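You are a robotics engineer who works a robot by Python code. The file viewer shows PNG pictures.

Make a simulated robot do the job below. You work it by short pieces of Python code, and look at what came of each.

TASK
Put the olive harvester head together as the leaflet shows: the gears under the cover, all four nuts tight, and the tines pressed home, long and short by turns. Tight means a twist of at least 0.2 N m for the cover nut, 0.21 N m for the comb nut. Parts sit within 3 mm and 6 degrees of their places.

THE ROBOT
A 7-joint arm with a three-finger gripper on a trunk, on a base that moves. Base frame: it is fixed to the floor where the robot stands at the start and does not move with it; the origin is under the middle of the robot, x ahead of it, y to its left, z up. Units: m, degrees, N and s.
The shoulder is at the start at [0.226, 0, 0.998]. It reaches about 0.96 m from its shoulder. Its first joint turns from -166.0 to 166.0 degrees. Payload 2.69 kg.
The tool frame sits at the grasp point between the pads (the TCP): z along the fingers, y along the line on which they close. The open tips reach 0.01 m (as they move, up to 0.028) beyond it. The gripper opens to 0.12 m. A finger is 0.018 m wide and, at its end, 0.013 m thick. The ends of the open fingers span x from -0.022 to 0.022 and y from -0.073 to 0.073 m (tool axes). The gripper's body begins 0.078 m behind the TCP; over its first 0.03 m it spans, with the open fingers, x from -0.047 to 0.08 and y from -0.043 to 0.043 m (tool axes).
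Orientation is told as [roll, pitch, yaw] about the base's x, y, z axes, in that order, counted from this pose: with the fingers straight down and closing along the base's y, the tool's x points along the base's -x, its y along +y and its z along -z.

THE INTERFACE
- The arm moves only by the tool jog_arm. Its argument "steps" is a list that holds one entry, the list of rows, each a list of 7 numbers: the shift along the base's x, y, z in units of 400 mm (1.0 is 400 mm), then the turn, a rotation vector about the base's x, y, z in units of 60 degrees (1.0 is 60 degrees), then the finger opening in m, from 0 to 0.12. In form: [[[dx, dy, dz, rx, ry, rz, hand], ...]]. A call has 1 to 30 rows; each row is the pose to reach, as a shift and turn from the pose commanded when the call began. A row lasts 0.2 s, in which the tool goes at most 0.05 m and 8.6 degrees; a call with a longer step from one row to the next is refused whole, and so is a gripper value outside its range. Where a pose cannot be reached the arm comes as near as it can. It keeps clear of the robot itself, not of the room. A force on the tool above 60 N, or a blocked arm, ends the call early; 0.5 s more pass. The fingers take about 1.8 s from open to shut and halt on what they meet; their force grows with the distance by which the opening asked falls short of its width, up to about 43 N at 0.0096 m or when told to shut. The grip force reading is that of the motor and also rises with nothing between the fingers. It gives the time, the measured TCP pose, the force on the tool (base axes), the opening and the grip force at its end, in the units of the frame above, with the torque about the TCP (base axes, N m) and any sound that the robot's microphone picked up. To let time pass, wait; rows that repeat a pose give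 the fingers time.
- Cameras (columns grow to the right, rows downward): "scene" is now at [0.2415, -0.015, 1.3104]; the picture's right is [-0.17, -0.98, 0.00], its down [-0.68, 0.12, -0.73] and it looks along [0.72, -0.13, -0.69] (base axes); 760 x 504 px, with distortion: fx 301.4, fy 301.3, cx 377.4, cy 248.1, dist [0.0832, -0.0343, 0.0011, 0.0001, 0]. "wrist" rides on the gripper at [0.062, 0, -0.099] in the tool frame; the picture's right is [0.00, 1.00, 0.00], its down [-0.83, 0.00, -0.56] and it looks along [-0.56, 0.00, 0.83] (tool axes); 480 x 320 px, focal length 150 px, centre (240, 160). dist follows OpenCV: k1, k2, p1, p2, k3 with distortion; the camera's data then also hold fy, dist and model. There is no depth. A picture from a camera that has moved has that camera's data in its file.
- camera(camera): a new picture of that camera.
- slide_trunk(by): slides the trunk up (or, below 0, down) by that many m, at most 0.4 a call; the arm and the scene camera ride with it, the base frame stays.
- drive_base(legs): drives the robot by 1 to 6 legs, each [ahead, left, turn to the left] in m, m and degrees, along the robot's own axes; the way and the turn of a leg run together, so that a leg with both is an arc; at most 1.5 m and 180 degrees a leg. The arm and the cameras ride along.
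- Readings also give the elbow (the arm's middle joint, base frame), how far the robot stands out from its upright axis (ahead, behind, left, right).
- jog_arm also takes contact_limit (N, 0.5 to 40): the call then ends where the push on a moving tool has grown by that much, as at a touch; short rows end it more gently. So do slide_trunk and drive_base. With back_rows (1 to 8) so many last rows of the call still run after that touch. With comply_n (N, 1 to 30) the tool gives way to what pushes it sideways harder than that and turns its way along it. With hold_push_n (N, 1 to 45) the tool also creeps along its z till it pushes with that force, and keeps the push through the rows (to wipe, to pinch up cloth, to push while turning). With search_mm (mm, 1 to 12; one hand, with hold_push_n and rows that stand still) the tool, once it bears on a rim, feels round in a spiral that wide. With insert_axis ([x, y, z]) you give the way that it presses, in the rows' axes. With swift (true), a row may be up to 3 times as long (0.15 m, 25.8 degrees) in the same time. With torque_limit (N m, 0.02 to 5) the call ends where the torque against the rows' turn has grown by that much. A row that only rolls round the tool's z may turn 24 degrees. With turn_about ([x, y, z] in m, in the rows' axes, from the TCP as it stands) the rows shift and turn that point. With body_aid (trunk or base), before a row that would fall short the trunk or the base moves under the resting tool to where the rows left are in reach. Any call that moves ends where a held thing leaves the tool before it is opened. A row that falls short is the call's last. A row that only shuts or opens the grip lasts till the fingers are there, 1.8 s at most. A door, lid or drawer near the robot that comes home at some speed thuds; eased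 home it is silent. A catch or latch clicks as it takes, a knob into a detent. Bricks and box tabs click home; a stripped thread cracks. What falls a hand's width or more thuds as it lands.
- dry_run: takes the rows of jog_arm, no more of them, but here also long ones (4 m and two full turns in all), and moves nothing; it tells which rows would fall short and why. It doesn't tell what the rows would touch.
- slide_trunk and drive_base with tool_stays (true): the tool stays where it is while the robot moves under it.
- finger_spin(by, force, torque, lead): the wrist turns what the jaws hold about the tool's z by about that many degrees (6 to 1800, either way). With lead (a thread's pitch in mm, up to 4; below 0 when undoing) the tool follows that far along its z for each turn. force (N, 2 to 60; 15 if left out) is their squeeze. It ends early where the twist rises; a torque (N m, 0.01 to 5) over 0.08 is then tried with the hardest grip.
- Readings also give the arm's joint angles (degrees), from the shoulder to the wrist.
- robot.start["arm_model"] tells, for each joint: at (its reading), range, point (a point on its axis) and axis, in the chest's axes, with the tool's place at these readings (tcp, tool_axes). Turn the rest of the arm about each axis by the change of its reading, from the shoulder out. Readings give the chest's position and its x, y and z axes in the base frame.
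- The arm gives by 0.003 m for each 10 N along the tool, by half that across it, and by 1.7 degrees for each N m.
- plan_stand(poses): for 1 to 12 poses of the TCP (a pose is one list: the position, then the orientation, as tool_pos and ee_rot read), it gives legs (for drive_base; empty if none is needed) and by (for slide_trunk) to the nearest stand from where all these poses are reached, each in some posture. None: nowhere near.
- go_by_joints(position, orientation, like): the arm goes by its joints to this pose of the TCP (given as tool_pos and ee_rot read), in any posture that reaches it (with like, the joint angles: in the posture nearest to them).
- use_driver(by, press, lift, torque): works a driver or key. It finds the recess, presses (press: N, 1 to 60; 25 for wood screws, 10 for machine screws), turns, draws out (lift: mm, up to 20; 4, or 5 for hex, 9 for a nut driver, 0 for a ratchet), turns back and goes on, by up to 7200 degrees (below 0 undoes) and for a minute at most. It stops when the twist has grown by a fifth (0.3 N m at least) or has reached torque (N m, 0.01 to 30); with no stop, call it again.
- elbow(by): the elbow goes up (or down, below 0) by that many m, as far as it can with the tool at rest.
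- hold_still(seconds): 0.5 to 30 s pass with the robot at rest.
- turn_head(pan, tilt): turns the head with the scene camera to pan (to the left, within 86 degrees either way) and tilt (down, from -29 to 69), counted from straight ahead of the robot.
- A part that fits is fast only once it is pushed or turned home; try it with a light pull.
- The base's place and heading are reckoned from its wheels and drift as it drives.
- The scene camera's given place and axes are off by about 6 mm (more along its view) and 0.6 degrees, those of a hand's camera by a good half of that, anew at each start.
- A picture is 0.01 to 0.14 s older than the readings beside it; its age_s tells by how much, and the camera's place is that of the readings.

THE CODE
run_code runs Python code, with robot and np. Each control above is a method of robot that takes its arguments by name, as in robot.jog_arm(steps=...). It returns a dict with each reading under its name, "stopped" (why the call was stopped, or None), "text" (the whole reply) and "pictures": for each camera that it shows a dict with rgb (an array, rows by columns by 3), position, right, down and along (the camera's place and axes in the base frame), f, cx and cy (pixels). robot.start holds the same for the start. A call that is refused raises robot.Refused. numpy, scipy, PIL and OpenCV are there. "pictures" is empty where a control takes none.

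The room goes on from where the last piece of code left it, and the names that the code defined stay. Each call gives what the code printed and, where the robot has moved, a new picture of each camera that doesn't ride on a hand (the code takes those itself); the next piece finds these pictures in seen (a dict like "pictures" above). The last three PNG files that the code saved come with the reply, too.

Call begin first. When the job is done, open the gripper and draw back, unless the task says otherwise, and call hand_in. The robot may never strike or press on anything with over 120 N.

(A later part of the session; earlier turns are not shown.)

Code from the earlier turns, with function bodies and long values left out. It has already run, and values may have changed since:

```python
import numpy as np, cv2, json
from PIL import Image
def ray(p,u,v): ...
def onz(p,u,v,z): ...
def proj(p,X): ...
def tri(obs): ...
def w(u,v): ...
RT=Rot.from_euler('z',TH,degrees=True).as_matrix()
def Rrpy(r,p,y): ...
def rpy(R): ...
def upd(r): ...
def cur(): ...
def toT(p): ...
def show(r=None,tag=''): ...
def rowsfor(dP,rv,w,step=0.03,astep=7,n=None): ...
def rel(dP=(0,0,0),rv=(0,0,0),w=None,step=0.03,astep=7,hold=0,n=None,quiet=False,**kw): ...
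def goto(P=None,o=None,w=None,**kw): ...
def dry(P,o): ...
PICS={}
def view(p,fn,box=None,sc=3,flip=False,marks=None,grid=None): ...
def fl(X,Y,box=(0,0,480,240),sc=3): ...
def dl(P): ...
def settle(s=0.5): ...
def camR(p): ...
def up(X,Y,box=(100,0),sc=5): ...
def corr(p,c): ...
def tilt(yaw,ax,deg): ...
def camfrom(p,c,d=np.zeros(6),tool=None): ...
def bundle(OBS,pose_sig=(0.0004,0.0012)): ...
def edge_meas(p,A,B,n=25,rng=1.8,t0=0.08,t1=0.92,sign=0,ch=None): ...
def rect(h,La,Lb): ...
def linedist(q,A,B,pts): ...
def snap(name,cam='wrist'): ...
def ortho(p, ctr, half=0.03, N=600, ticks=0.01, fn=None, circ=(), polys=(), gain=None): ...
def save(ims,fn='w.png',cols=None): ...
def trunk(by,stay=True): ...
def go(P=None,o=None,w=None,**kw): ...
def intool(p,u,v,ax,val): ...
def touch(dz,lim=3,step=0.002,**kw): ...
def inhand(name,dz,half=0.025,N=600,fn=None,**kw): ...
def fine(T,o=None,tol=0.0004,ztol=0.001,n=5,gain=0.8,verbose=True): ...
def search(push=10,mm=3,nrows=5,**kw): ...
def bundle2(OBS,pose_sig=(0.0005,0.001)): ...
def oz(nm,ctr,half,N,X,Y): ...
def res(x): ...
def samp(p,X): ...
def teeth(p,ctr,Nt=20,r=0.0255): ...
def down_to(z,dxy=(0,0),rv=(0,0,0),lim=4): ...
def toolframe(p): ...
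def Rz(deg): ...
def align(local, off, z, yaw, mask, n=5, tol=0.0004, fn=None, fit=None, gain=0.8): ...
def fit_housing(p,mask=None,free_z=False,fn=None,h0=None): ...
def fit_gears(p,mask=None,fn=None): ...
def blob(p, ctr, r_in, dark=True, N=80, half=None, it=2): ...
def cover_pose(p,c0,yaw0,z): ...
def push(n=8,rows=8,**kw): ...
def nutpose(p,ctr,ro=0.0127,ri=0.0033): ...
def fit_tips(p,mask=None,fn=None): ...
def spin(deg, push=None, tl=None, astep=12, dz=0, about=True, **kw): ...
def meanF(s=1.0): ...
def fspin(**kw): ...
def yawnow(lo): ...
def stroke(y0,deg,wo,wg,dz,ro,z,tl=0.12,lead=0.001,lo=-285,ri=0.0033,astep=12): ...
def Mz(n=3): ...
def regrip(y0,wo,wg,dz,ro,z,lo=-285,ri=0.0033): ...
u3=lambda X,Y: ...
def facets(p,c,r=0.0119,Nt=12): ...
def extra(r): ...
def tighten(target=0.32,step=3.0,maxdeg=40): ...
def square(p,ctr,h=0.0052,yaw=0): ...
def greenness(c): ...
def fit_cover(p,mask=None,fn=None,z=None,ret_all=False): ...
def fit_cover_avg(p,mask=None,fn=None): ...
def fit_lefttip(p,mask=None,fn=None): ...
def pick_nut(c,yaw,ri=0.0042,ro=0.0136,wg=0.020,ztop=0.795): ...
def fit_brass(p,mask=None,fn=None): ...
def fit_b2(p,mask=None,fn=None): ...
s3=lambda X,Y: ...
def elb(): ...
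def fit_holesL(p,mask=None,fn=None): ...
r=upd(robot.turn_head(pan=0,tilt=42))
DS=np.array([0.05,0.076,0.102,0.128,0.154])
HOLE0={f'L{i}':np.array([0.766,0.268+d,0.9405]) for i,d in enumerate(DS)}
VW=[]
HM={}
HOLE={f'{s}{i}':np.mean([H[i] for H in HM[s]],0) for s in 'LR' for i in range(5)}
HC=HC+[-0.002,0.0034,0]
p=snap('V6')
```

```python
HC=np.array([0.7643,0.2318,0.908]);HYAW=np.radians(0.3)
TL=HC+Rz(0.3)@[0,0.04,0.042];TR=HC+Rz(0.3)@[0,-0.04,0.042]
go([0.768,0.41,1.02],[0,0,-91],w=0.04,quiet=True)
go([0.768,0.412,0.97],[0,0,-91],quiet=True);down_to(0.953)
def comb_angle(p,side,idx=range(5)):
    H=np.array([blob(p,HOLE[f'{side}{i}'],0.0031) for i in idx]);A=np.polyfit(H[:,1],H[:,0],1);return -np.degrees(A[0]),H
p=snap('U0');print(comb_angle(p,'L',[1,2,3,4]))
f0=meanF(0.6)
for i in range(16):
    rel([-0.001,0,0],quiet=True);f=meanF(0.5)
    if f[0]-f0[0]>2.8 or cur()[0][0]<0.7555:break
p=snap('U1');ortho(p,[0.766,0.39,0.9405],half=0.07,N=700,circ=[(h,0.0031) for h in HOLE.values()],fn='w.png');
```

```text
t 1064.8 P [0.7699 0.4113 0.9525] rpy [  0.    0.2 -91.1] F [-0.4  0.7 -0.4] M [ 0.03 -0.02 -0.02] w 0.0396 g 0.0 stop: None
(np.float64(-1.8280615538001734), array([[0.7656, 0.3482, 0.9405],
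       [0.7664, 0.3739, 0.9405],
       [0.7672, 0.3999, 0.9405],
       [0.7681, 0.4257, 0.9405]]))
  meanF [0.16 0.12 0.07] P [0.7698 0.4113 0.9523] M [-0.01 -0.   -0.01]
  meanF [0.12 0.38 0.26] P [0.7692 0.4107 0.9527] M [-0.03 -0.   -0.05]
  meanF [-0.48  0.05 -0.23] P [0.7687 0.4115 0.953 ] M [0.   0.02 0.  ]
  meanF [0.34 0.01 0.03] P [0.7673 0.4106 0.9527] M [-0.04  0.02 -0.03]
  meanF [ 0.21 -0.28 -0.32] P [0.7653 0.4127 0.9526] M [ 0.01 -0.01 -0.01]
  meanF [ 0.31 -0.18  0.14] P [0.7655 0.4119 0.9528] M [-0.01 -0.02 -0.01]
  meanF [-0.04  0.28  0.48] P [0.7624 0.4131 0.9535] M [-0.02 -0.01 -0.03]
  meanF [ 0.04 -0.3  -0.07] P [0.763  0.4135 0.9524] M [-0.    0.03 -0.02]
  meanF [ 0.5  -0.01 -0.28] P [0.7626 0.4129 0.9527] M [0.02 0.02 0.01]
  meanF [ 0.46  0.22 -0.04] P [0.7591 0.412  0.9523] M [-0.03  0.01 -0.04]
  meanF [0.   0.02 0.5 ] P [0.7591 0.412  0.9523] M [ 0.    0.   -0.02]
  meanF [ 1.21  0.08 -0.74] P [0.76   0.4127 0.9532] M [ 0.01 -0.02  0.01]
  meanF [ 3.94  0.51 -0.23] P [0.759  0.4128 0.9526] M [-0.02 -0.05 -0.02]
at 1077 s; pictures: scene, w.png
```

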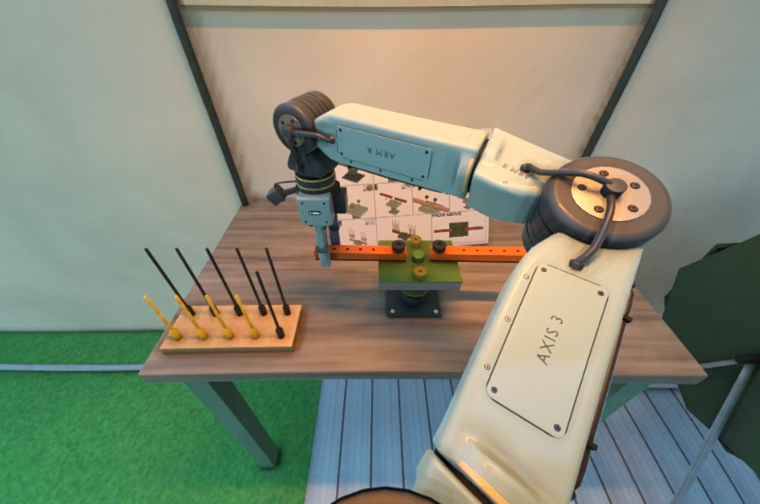

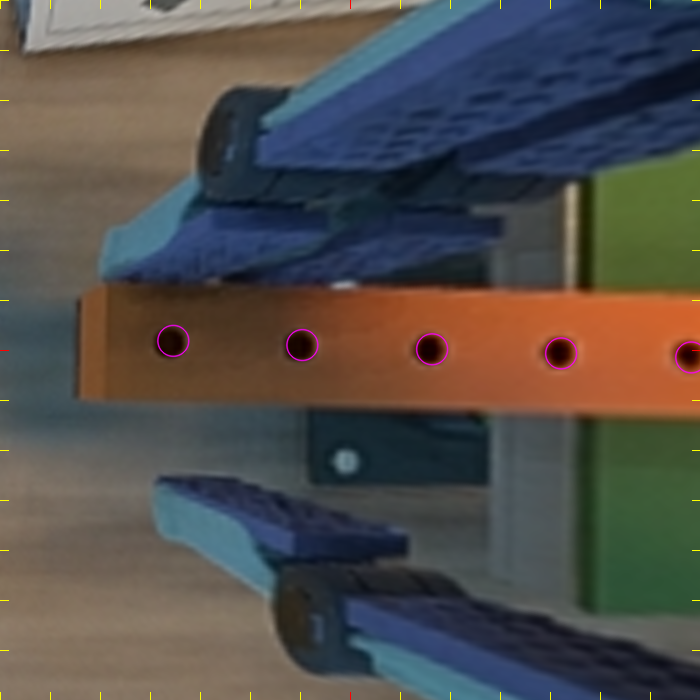

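```python
f=meanF(2.0);f=meanF(2.0)
rel([0.008,0,0],step=0.004);p=snap('U2');print(comb_angle(p,'L',[1,2,3,4])[0])
rel([0,0,0.06],step=0.015,quiet=True)
go([TL[0],TL[1],1.012],[0,0,-178],w=0.037,quiet=True)
go([TL[0],TL[1],0.985],[0,0,-178],quiet=True);down_to(0.9728)
def nut_outer(p,dz):
    q=toolframe(p);return blob(q,[0,0,-dz],0.0042,dark=None),blob(q,[0,0,-dz],0.0134,dark=None)
p=snap('U3');print(nut_outer(p,0.0165));view(p,'w.png',(160,60,320,220),6,grid=10);
```

```text
meanF [ 1.71  0.34 -0.2 ] P [0.7577 0.4128 0.952 ] M [ 0.01 -0.03  0.02]
  meanF [ 0.51  0.3  -0.18] P [0.7576 0.4126 0.9521] M [-0.01 -0.05  0.02]
 t 1081.7 P [0.7666 0.4132 0.9521] rpy [ -0.1   0.2 -91.1] F [0.6 0.  0.2] M [0.04 0.06 0.  ] w 0.0396 g 0.1 stop: None
-0.8788787071176349
 t 1087.5 P [0.7657 0.2735 0.973 ] rpy [   0.3   -0.5 -178.1] F [-0.7  0.7 -0.1] M [ 0.   -0.03 -0.01] w 0.0366 g 0.2 stop: None
(array([ 0.0004,  0.001 , -0.0165]), array([ 0.0006,  0.0014, -0.0165]))
at 1088 s; pictures: scene, w.png
```

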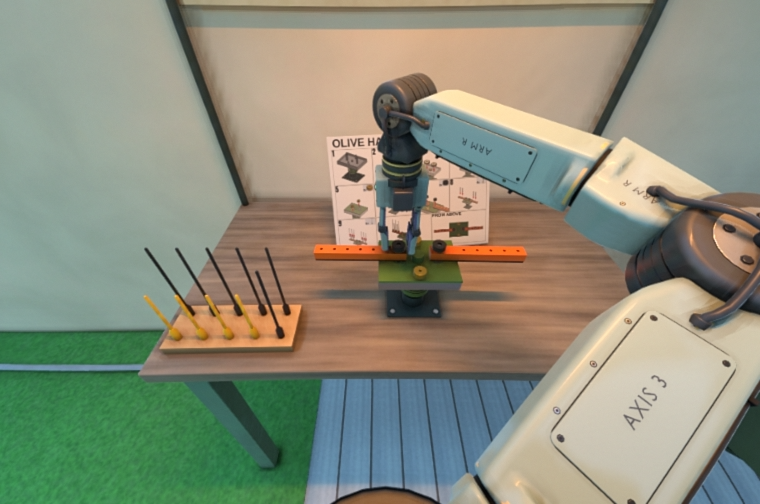

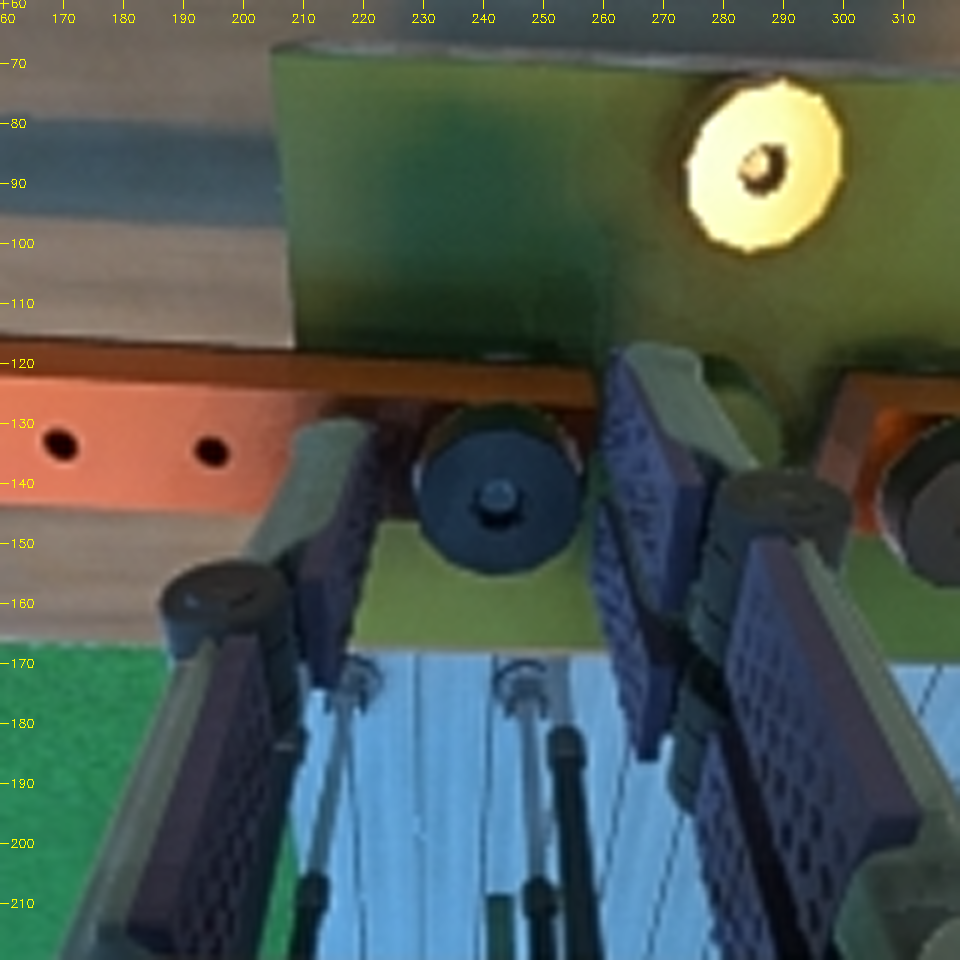

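```python
rel([0,0,0.045],step=0.015,quiet=True)
def ease(side,target=0.3,fmax=2.5):
    b=0.412 if side=='L' else 0.052;sg=-1 if side=='L' else 1;idx=[1,2,3,4] if side=='L' else [0,1,2,3,4]
    def upd_holes():
        p=snap('U');ang,H=comb_angle(p,side,idx);piv=(TL if side=='L' else TR)
        for i,d in enumerate(DS):HOLE[f'{side}{i}']=np.r_[(piv+Rz(ang)@[0,d if side=='L' else -d,0])[:2],0.9405]
        return ang
    a0=HOLE[f'{side}4'][0]+sg*0.004
    go([a0,b,1.02],[0,0,-90],w=0.04,quiet=True);go([a0,b,0.97],[0,0,-90],quiet=True);down_to(0.953)
    log=[]
    for i in range(40):
        ang=upd_holes();r=settle(0.7);f=(RT.T@np.array(r['mean force']))[0]*-sg;log.append((round(ang,2),round(f,1)))
        if ang>=target-0.15:break
        if f<fmax-1.2:rel([sg*(0.001 if f<0.5 else 0.0005),0,0],quiet=True)
    print(log)
    rel([-sg*0.006,0,0],step=0.003,quiet=True);print('final',upd_holes())
    rel([0,0,0.065],step=0.015,quiet=True)
for i,d in enumerate(DS):HOLE[f'L{i}']=np.r_[(TL+Rz(-0.9)@[0,d,0])[:2],0.9405]
ease('L');ease('R');show()
```

```text
t 1093.9 P [0.764  0.414  0.9535] rpy [  0.    0.4 -90. ] F [ 0.1  1.  -0.2] M [-0.    0.01  0.02] w 0.0398 g 0.1 stop: None
[(np.float64(-0.76), np.float64(0.0)), (np.float64(-0.76), np.float64(0.2)), (np.float64(-0.84), np.float64(0.3)), (np.float64(-0.8), np.float64(-0.0)), (np.float64(-0.8), np.float64(0.3)), (np.float64(-0.71), np.float64(-0.1)), (np.float64(-0.75), np.float64(0.3)), (np.float64(-0.82), np.float64(0.1)), (np.float64(-1.01), np.float64(1.6)), (np.float64(-0.61), np.float64(1.1)), (np.float64(-0.43), np.float64(0.4)), (np.float64(-0.38), np.float64(2.7)), (np.float64(-0.19), np.float64(2.4)), (np.float64(-0.01), np.float64(1.7)), (np.float64(0.11), np.float64(1.4)), (np.float64(0.22), np.float64(1.0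))]
final 0.27416843905131943
 t 1116.6 P [0.7671 0.051  0.9554] rpy [  0.6  -0.6 -90.1] F [-0.7 -0.1  0.7] M [-0.01  0.01  0.02] w 0.0399 g 0.0 stop: None
[(np.float64(-1.02), np.float64(0.3)), (np.float64(-1.08), np.float64(-0.1)), (np.float64(-1.08), np.float64(0.1)), (np.float64(-1.09), np.float64(-0.2)), (np.float64(-1.09), np.float64(-0.4)), (np.float64(-1.03), np.float64(2.1)), (np.float64(-0.83), np.float64(1.9)), (np.float64(-0.72), np.float64(1.0)), (np.float64(-0.6), np.float64(0.5)), (np.float64(-0.61), np.float64(1.9)), (np.float64(-0.44), np.float64(1.3)), (np.float64(-0.29), np.float64(2.1)), (np.float64(-0.14), np.float64(1.4)), (np.float64(-0.04), np.float64(1.0)), (np.float64(0.1), np.float64(2.2)), (np.float64(0.23), np.float64(1.5))]
final 0.391940701864003
 t 1133.7 P [0.7678 0.0525 1.0192] rpy [  0.6  -0.6 -90.1] F [-0.1 -0.9 -0.3] M [ 0.01 -0.01  0.  ] w 0.0399 g 0.1 stop: None
at 1134 s; pictures: scene
```

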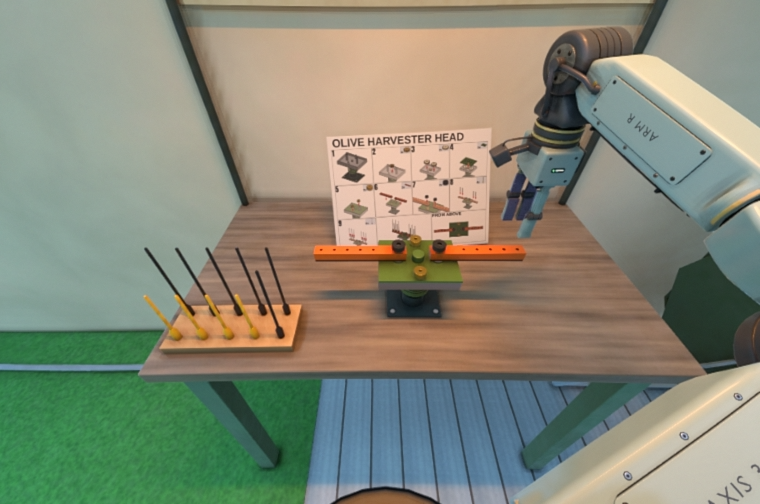

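```python
go([0.70,0.40,1.06],[0,0,-90],w=0.10,quiet=True)
for nm,P,yw in [('Y1',[0.685,0.56,1.035],-90),('Y2',[0.66,0.60,1.035],-180),('Y3',[0.66,0.60,1.035],0)]:
    if nm=='Y3':go(P,[0,0,-90],quiet=True)
    go(P,[0,0,yw],quiet=True);settle();show();elb();snap(nm)
for i,nm in enumerate(['Y1','Y2','Y3']):view(PICS[nm],f'w{i}.png',(120,0,360,200),6,grid=20)
```

```text
t 1138.7 P [0.6833 0.5585 1.035 ] rpy [  0.1   0.2 -90.2] F [-0.7 -0.6  0.1] M [-0.03 -0.01  0.02] w 0.0995 g 0.1 stop: None
  elbow [0.5992 0.2107 1.1944] [22.8, 115.0, -75.2, 98.8, -62.6, 99.3, -7.9] chest z 1.0333
 t 1142.1 P [0.6611 0.6012 1.0317] rpy [   0.1    0.  -179.9] F [ 0.6 -0.1  0.3] M [-0.05  0.01  0.  ] w 0.0995 g 0.1 stop: None
  elbow [0.6075 0.2504 1.199 ] [16.3, 116.4, -77.1, 97.3, -62.0, 98.2, 86.4] chest z 1.0331
 t 1148.7 P [0.6581 0.5992 1.0333] rpy [ 0.  -0.1 -0.3] F [-0.5 -0.  -0.4] M [-0.03 -0.01  0.03] w 0.0995 g 0.1 stop: None
  elbow [0.6245 0.2549 1.1626] [14.5, 109.3, -71.0, 97.8, -67.5, 105.0, -89.7] chest z 1.0328
at 1149 s; pictures: scene, w0.png, w1.png, w2.png
```

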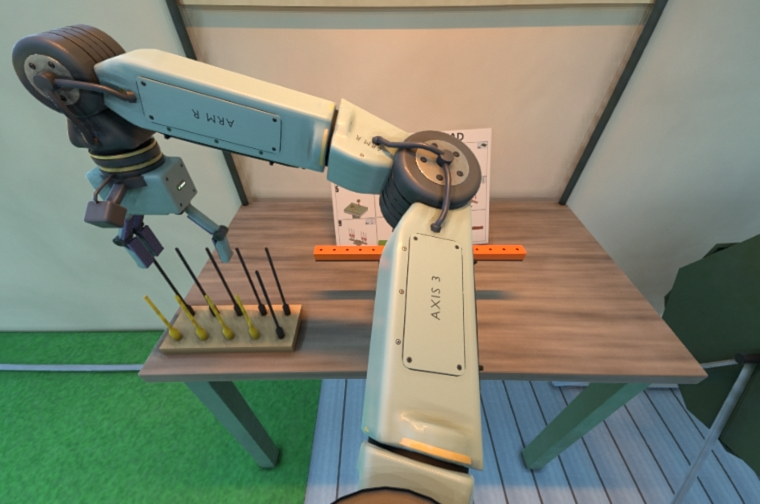

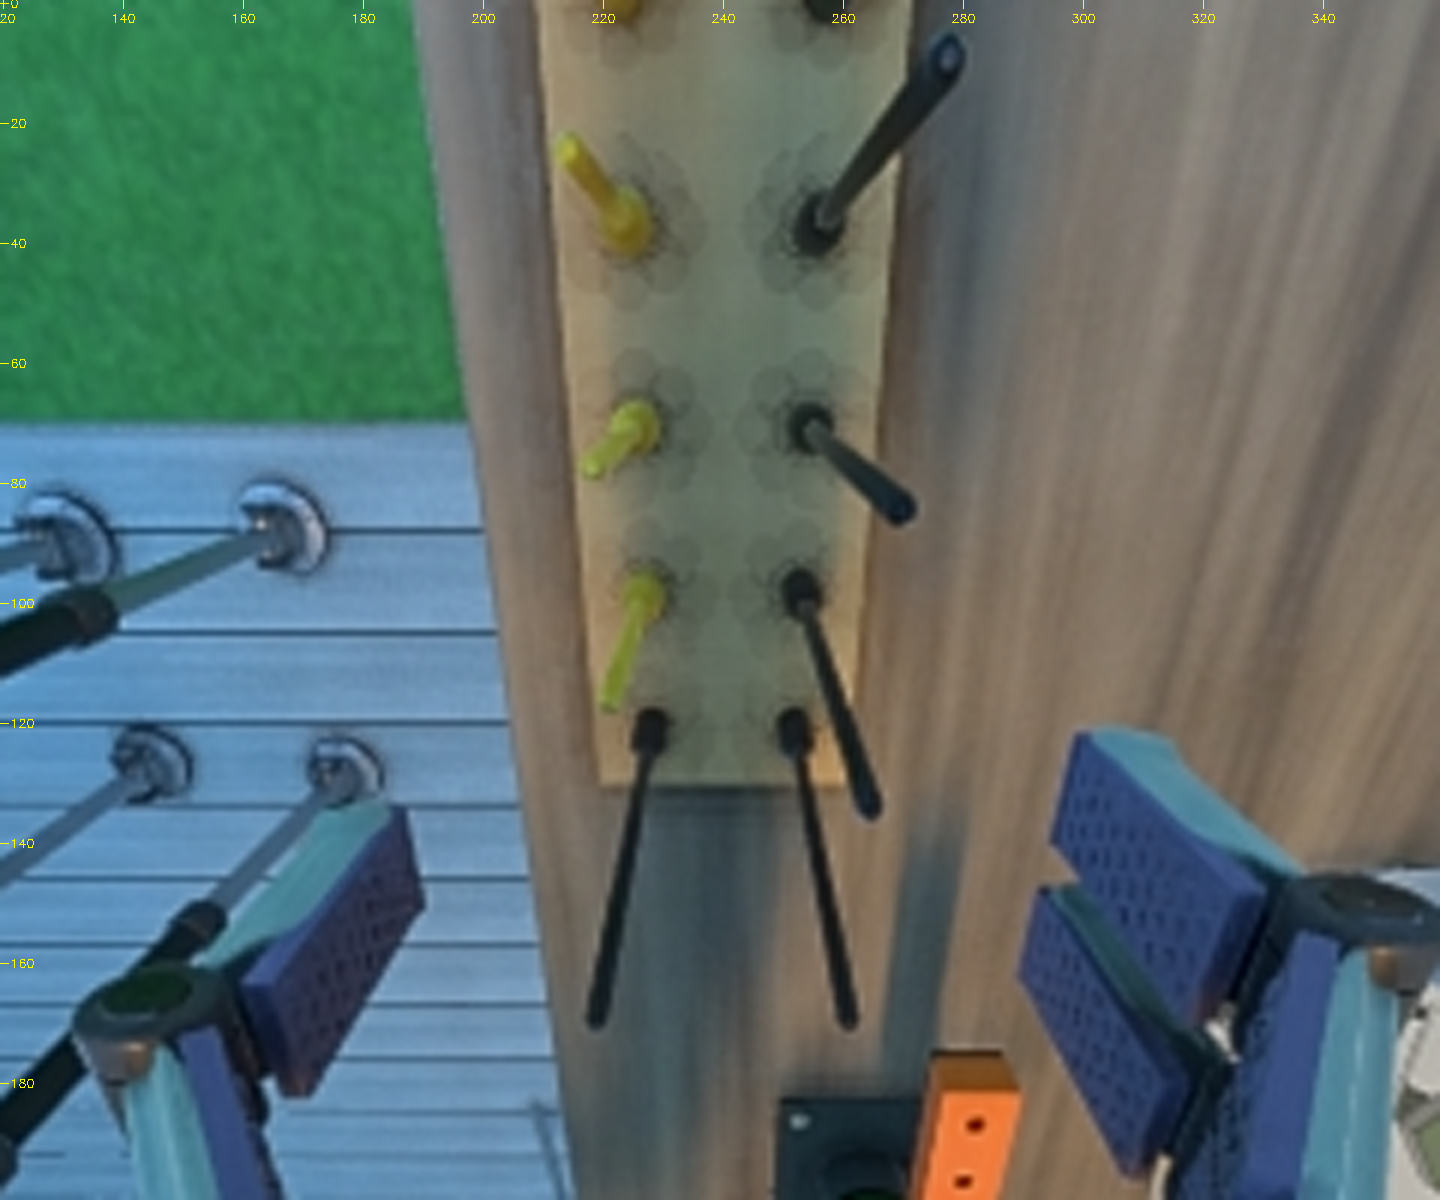

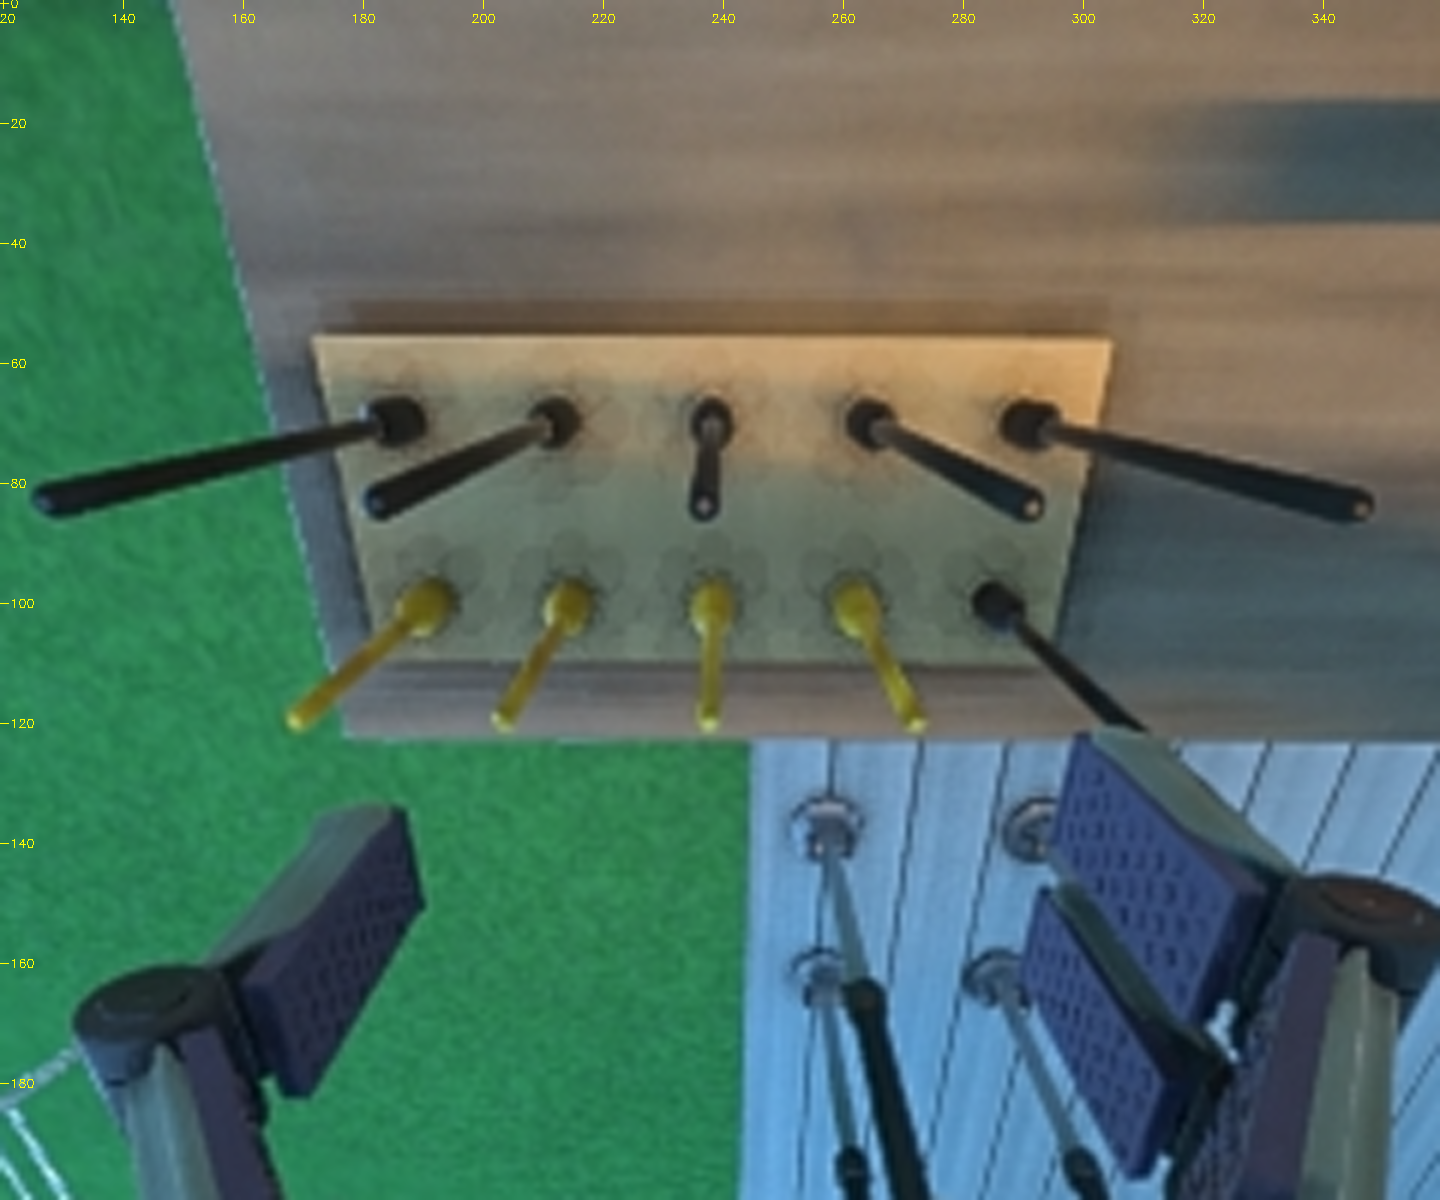

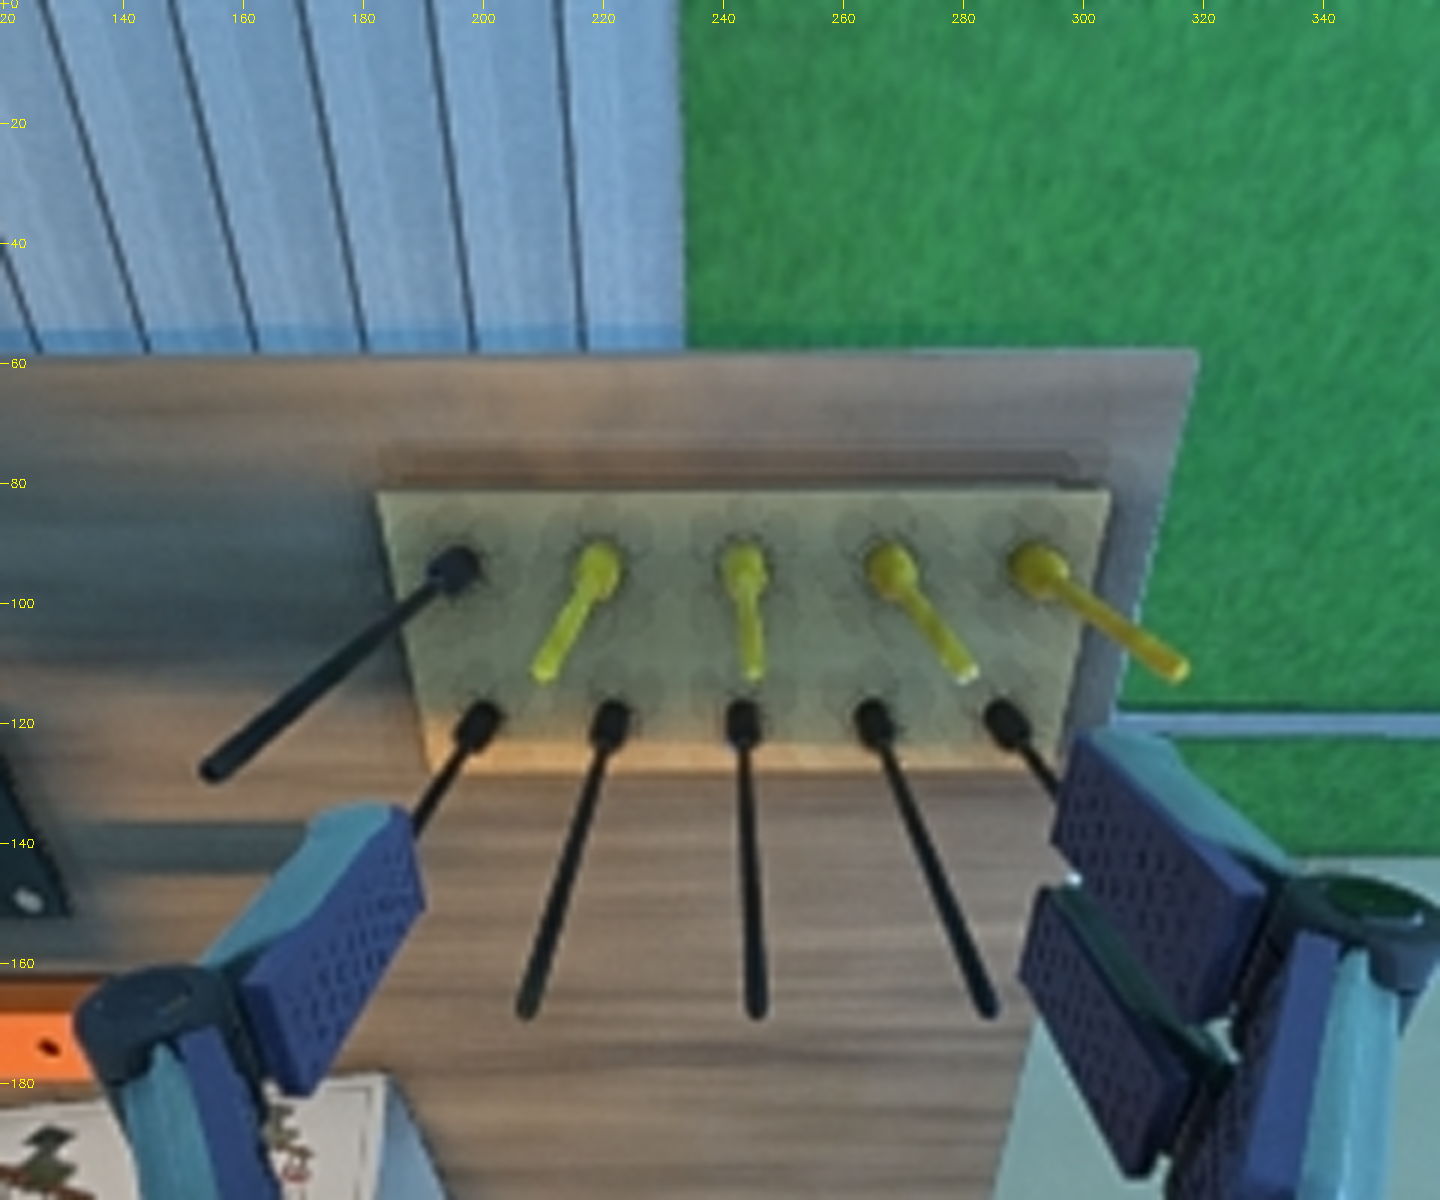

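```python
u6=lambda X,Y:(120+X/6-.5,Y/6-.5)
TO={'Y1':dict(F0=(597,1019),B0=(848,1019),B1=(871,808),B2=(901,510),B3=(947,57),F1=(609,702),F2=(593,468),F3=(568,150),c1=(601,785)),
'Y2':dict(B0=(1357,504),B1=(1028,503),B2=(704,503),B3=(379,501),B4=(50,499),F1=(914,719),F2=(709,718),F3=(503,718),F4=(298,717),c2=(1112,341),c3=(311,335)),
'Y3':dict(F0=(213,769),F1=(545,671),F2=(753,671),F3=(964,671),F4=(1176,670),B1=(527,1008),B2=(757,1008),B3=(987,1007),c1=(376,492),c2=(428,770))}
for k in ['F0','F1','F2','F3','F4','B0','B1','B2','B3','c1','c2']:
    print(k,*tri([(PICS[n],*u6(*TO[n][k])) for n in TO if k in TO[n]]))
print(onz(PICS['Y2'],*u6(50,499),0.987))
Y2=PICS['Y2']
print('black rod',np.linalg.norm(onz(Y2,*u6(688,500),0.987)-onz(Y2,*u6(720,500),0.987)),'yellow',np.linalg.norm(onz(Y2,*u6(697,712),0.927)-onz(Y2,*u6(721,712),0.927)))
print('collars',np.linalg.norm(onz(Y2,*u6(690,425),0.815)-onz(Y2,*u6(733,425),0.815)),np.linalg.norm(onz(Y2,*u6(690,607),0.815)-onz(Y2,*u6(733,607),0.815)))
```

```text
F0 [0.6543 0.5035 0.988 ] [0.3, 0.3]
F1 [0.6543 0.5551 0.9272] [0.3, 0.2, 0.1]
F2 [0.6541 0.6055 0.927 ] [0.2, 0.1, 0.3]
F3 [0.6537 0.6563 0.9274] [0.8, 0.2, 0.6]
F4 [0.6536 0.7065 0.9273] [0.0, 0.0]
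B0 [0.7103 0.5044 0.9886] [0.4, 0.4]
B1 [0.7102 0.5549 0.9876] [0.7, 0.5, 0.3]
B2 [0.7099 0.6058 0.9875] [0.4, 0.3, 0.2]
B3 [0.7098 0.657  0.9869] [1.1, 0.6, 0.6]
c1 [0.6322 0.4774 0.7965] [0.5, 0.5]
c2 [0.7319 0.4799 0.801 ] [1.0, 1.0]
[0.7092 0.7078 0.987 ]
black rod 0.004988303588991845 yellow 0.005876870680498432
collars 0.013503387624719866 0.014974113596170787
at 1149 s; pictures: none, as the robot has not moved
```

```python
RACK={f'F{k}':np.array([0.6543-0.00018*k,0.5042+0.0506*k,0.9877 if k==0 else 0.9272]) for k in range(5)}
RACK.update({f'B{k}':np.array([0.7103-0.0002*k,0.5043+0.0507*k,0.9877]) for k in range(5)})
GX=0.0065
t=RACK['F1']
go([t[0],t[1]-GX,1.035],[0,0,-90],w=0.024,quiet=True)
go([t[0],t[1]-GX,0.975],[0,0,-90]);settle()
p=snap('Y4');view(p,'w.png',(190,60,290,180),9,grid=10,marks=proj(p,[t,RACK['F2'],RACK['B1']]));
```

```text
t 1152.6 P [0.6549 0.5454 0.9775] rpy [  0.1   0.1 -89.8] F [ 0.4 -0.1  1.3] M [ 0.   -0.01  0.  ] w 0.0235 g 0.1 stop: None
at 1153 s; pictures: scene, w.png
```

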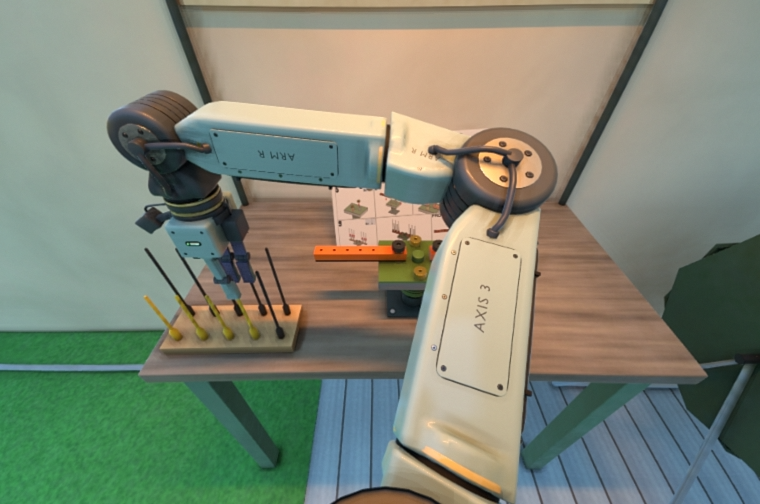

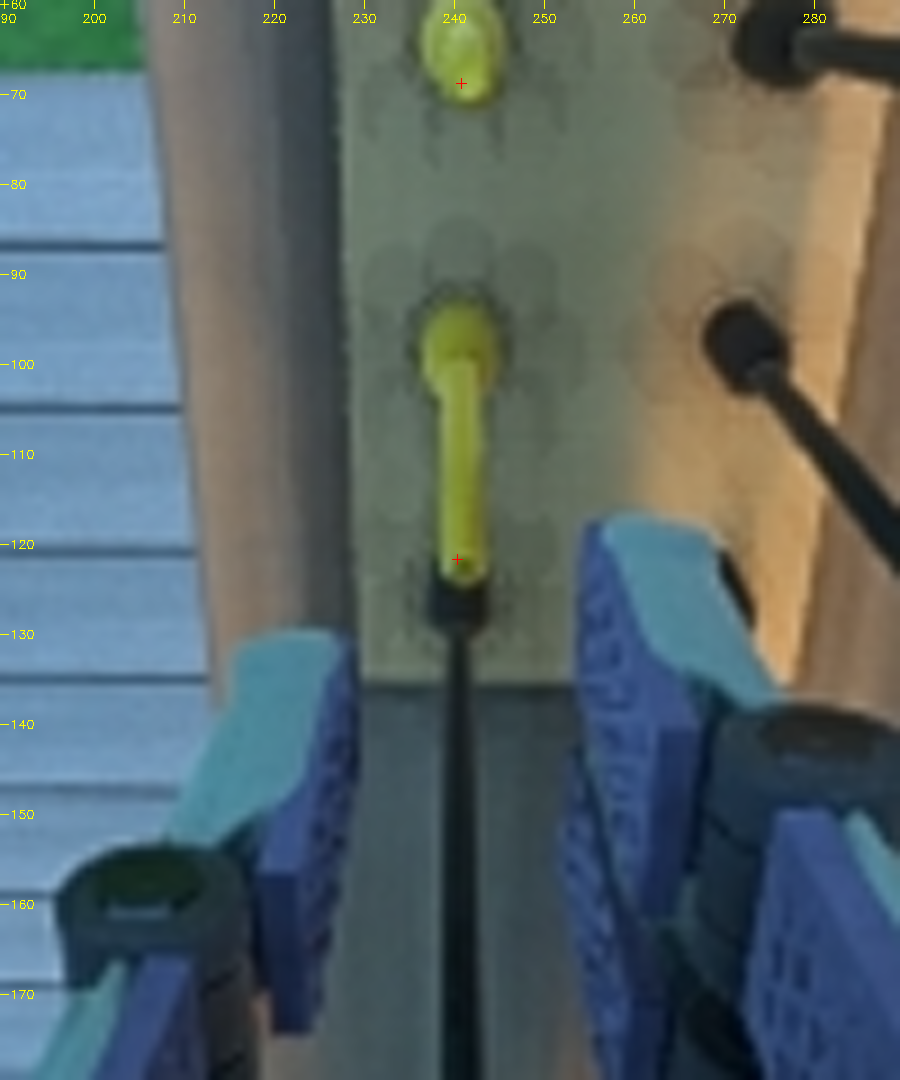

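```python
P,R=cur();rel([0.6548-P[0],0.5483-P[1],-0.015],quiet=True)
down_to(0.924,lim=3);elb()
p=snap('Y5');q=toolframe(p);zt=0.9272-cur()[0][2]
view(p,'w.png',(200,85,280,175),11,grid=10,marks=proj(q,[[-GX,0,zt],[-GX,0,zt-0.03],[-GX,0,zt-0.102],[-GX,0,zt-0.127]]));
```

```text
t 1155.9 P [0.6544 0.5497 0.9235] rpy [  0.1   0.1 -89.8] F [-0.8  0.7  0.1] M [-0.01  0.01  0.04] w 0.0235 g 0.1 stop: None
  elbow [0.6123 0.1888 1.1514] [25.8, 108.3, -82.5, 113.4, -70.3, 89.3, -1.1] chest z 1.0343
at 1156 s; pictures: scene, w.png
```

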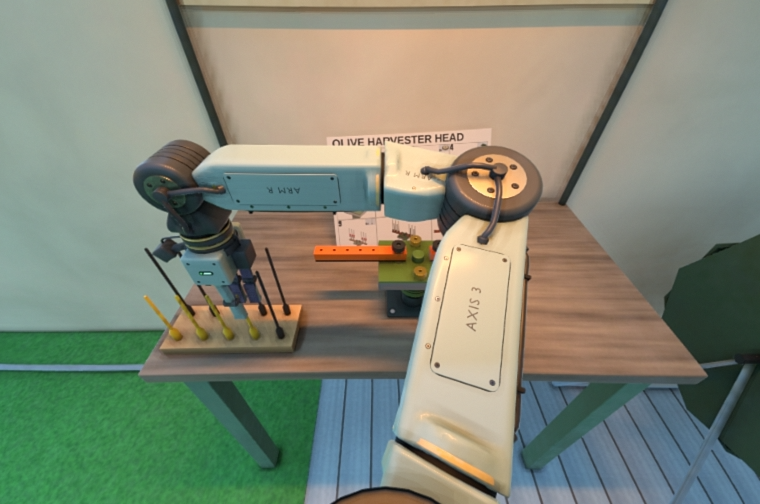

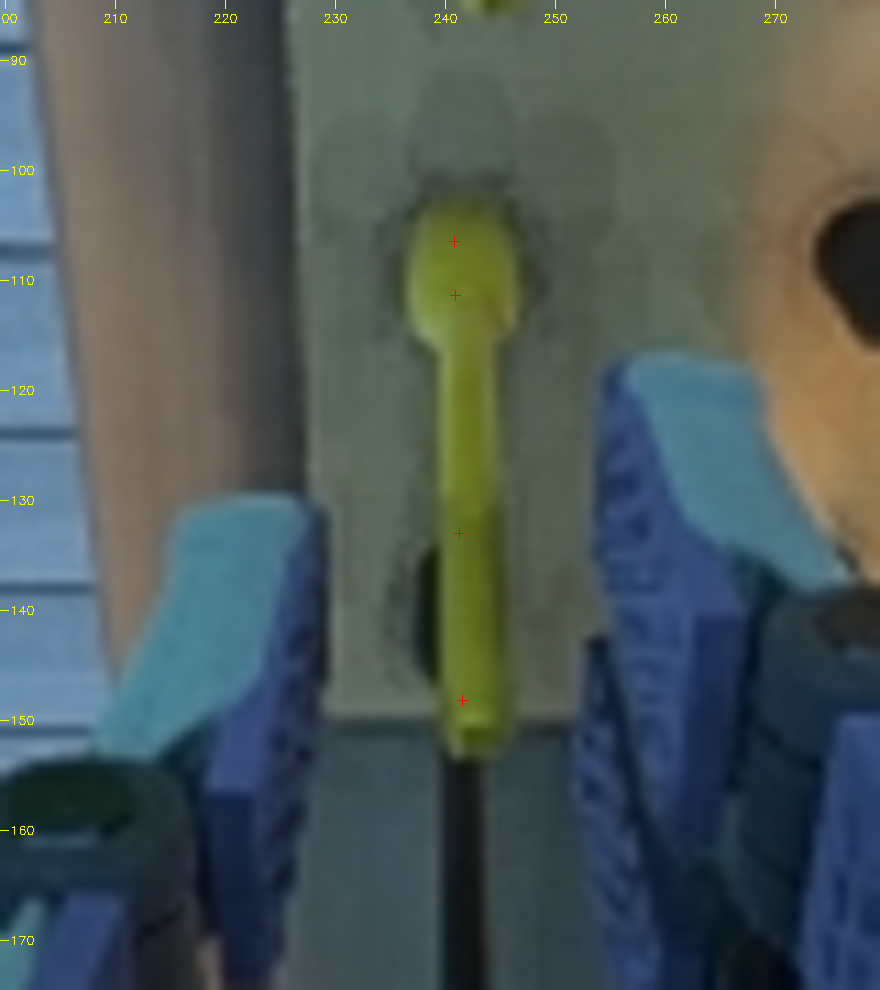

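```python
rel([0.0008,-0.0014,0],hold=1)
p=snap('Y6');a=view(p,None,(215,95,270,165),10,grid=10,marks=proj(toolframe(p),[[-GX,0,zt],[-GX,0,zt-0.03],[-GX,0,zt-0.102],[-GX,0,zt-0.127]]))
rel(w=0.0,hold=3);zg=cur()[0][2]
p=snap('Y7');b=view(p,None,(215,95,270,165),10,grid=10,marks=proj(toolframe(p),[[-GX,0,zt],[-GX,0,zt-0.03],[-GX,0,zt-0.102],[-GX,0,zt-0.127]]))
save([a,b])
```

```text
t 1156.3 P [0.6533 0.5484 0.9248] rpy [  0.1   0.2 -89.8] F [-0.1  0.3  0.2] M [-0.04 -0.02  0.02] w 0.0235 g 0.0 stop: None
 t 1158.1 P [0.6533 0.5484 0.9248] rpy [  0.1   0.1 -89.8] F [-0.  -0.2  0.2] M [-0.07  0.    0.03] w 0.0055 g 41.8 stop: None
at 1158 s; pictures: scene, w.png
```

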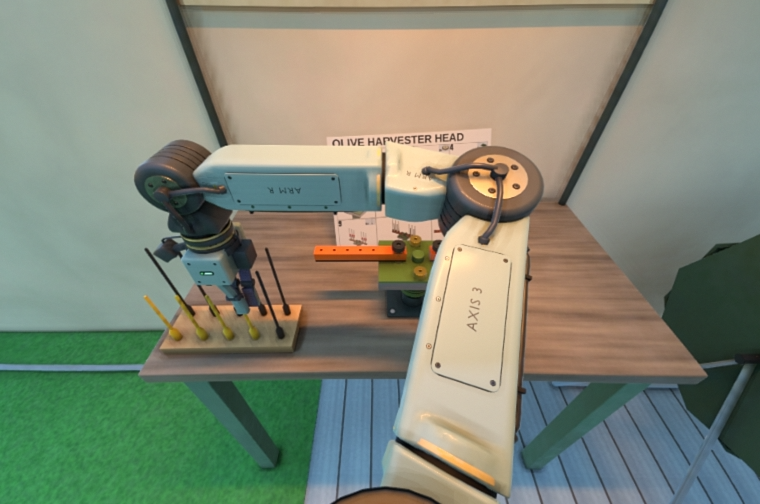

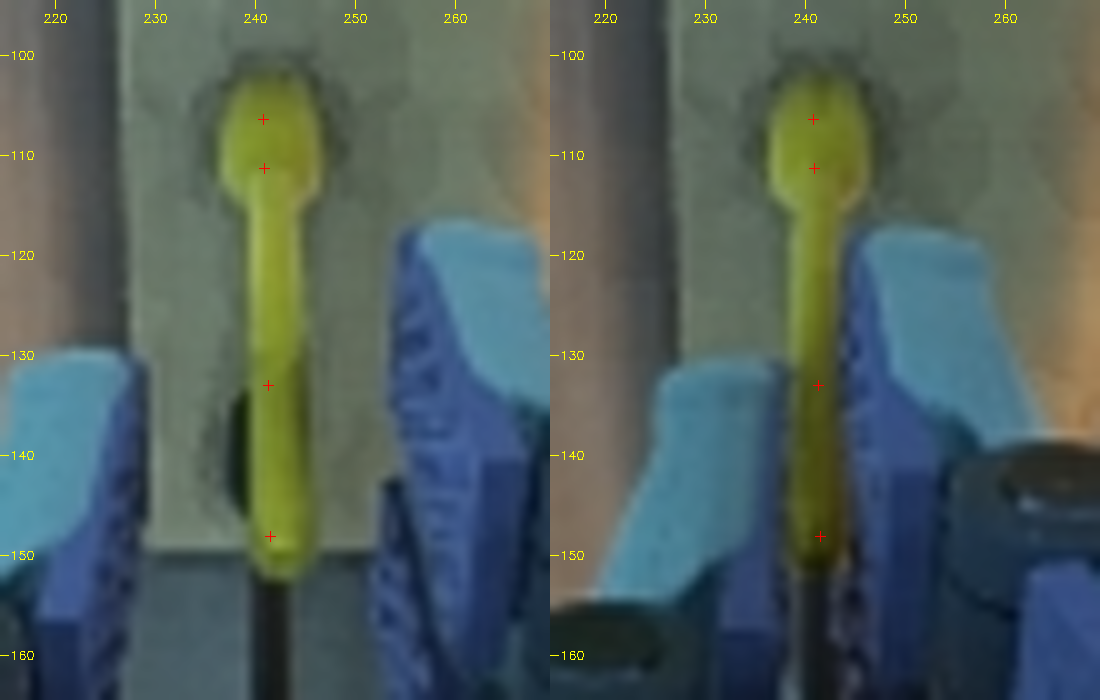

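```python
r=rel([0,0,0.03],step=0.002,contact_limit=8)
p=snap('Y8');a=view(p,None,(215,85,270,165),10,grid=10)
if not r['stopped']:
    rel([0,0,0.02],quiet=True)
    rel([-0.05,0,0.04],quiet=True)
    go([0.60,0.548,1.14],quiet=True)
    go([0.58,0.36,1.14]);settle();elb()
    p=snap('Y9');b=view(p,None,(215,85,270,165),10,grid=10);save([a,b],'w0.png')
    s=snap('S9','scene');P,R=cur();uv=proj(s,[P+[0,0,-0.07]])[0];print(uv)
    view(s,'w1.png',(uv[0]-60,uv[1]-70,uv[0]+60,uv[1]+60),8,grid=10)
```

```text
t 1161.5 P [0.6542 0.5477 0.953 ] rpy [  0.1   0.2 -89.8] F [ 0.1 -0.7 -0.7] M [ 0.03 -0.01  0.01] w 0.0055 g 41.7 stop: None
 t 1166.7 P [0.5799 0.3616 1.1382] rpy [ -0.2  -0.1 -89.8] F [-0.   0.9 -0.1] M [-0.01 -0.01 -0.03] w 0.0055 g 41.0 stop: None
  elbow [0.4969 0.0577 1.1984] [55.3, 113.3, -45.4, 114.2, -46.1, 115.3, -10.8] chest z 1.0344
[334.438  269.2095]
at 1167 s; pictures: scene, w0.png, w1.png
```

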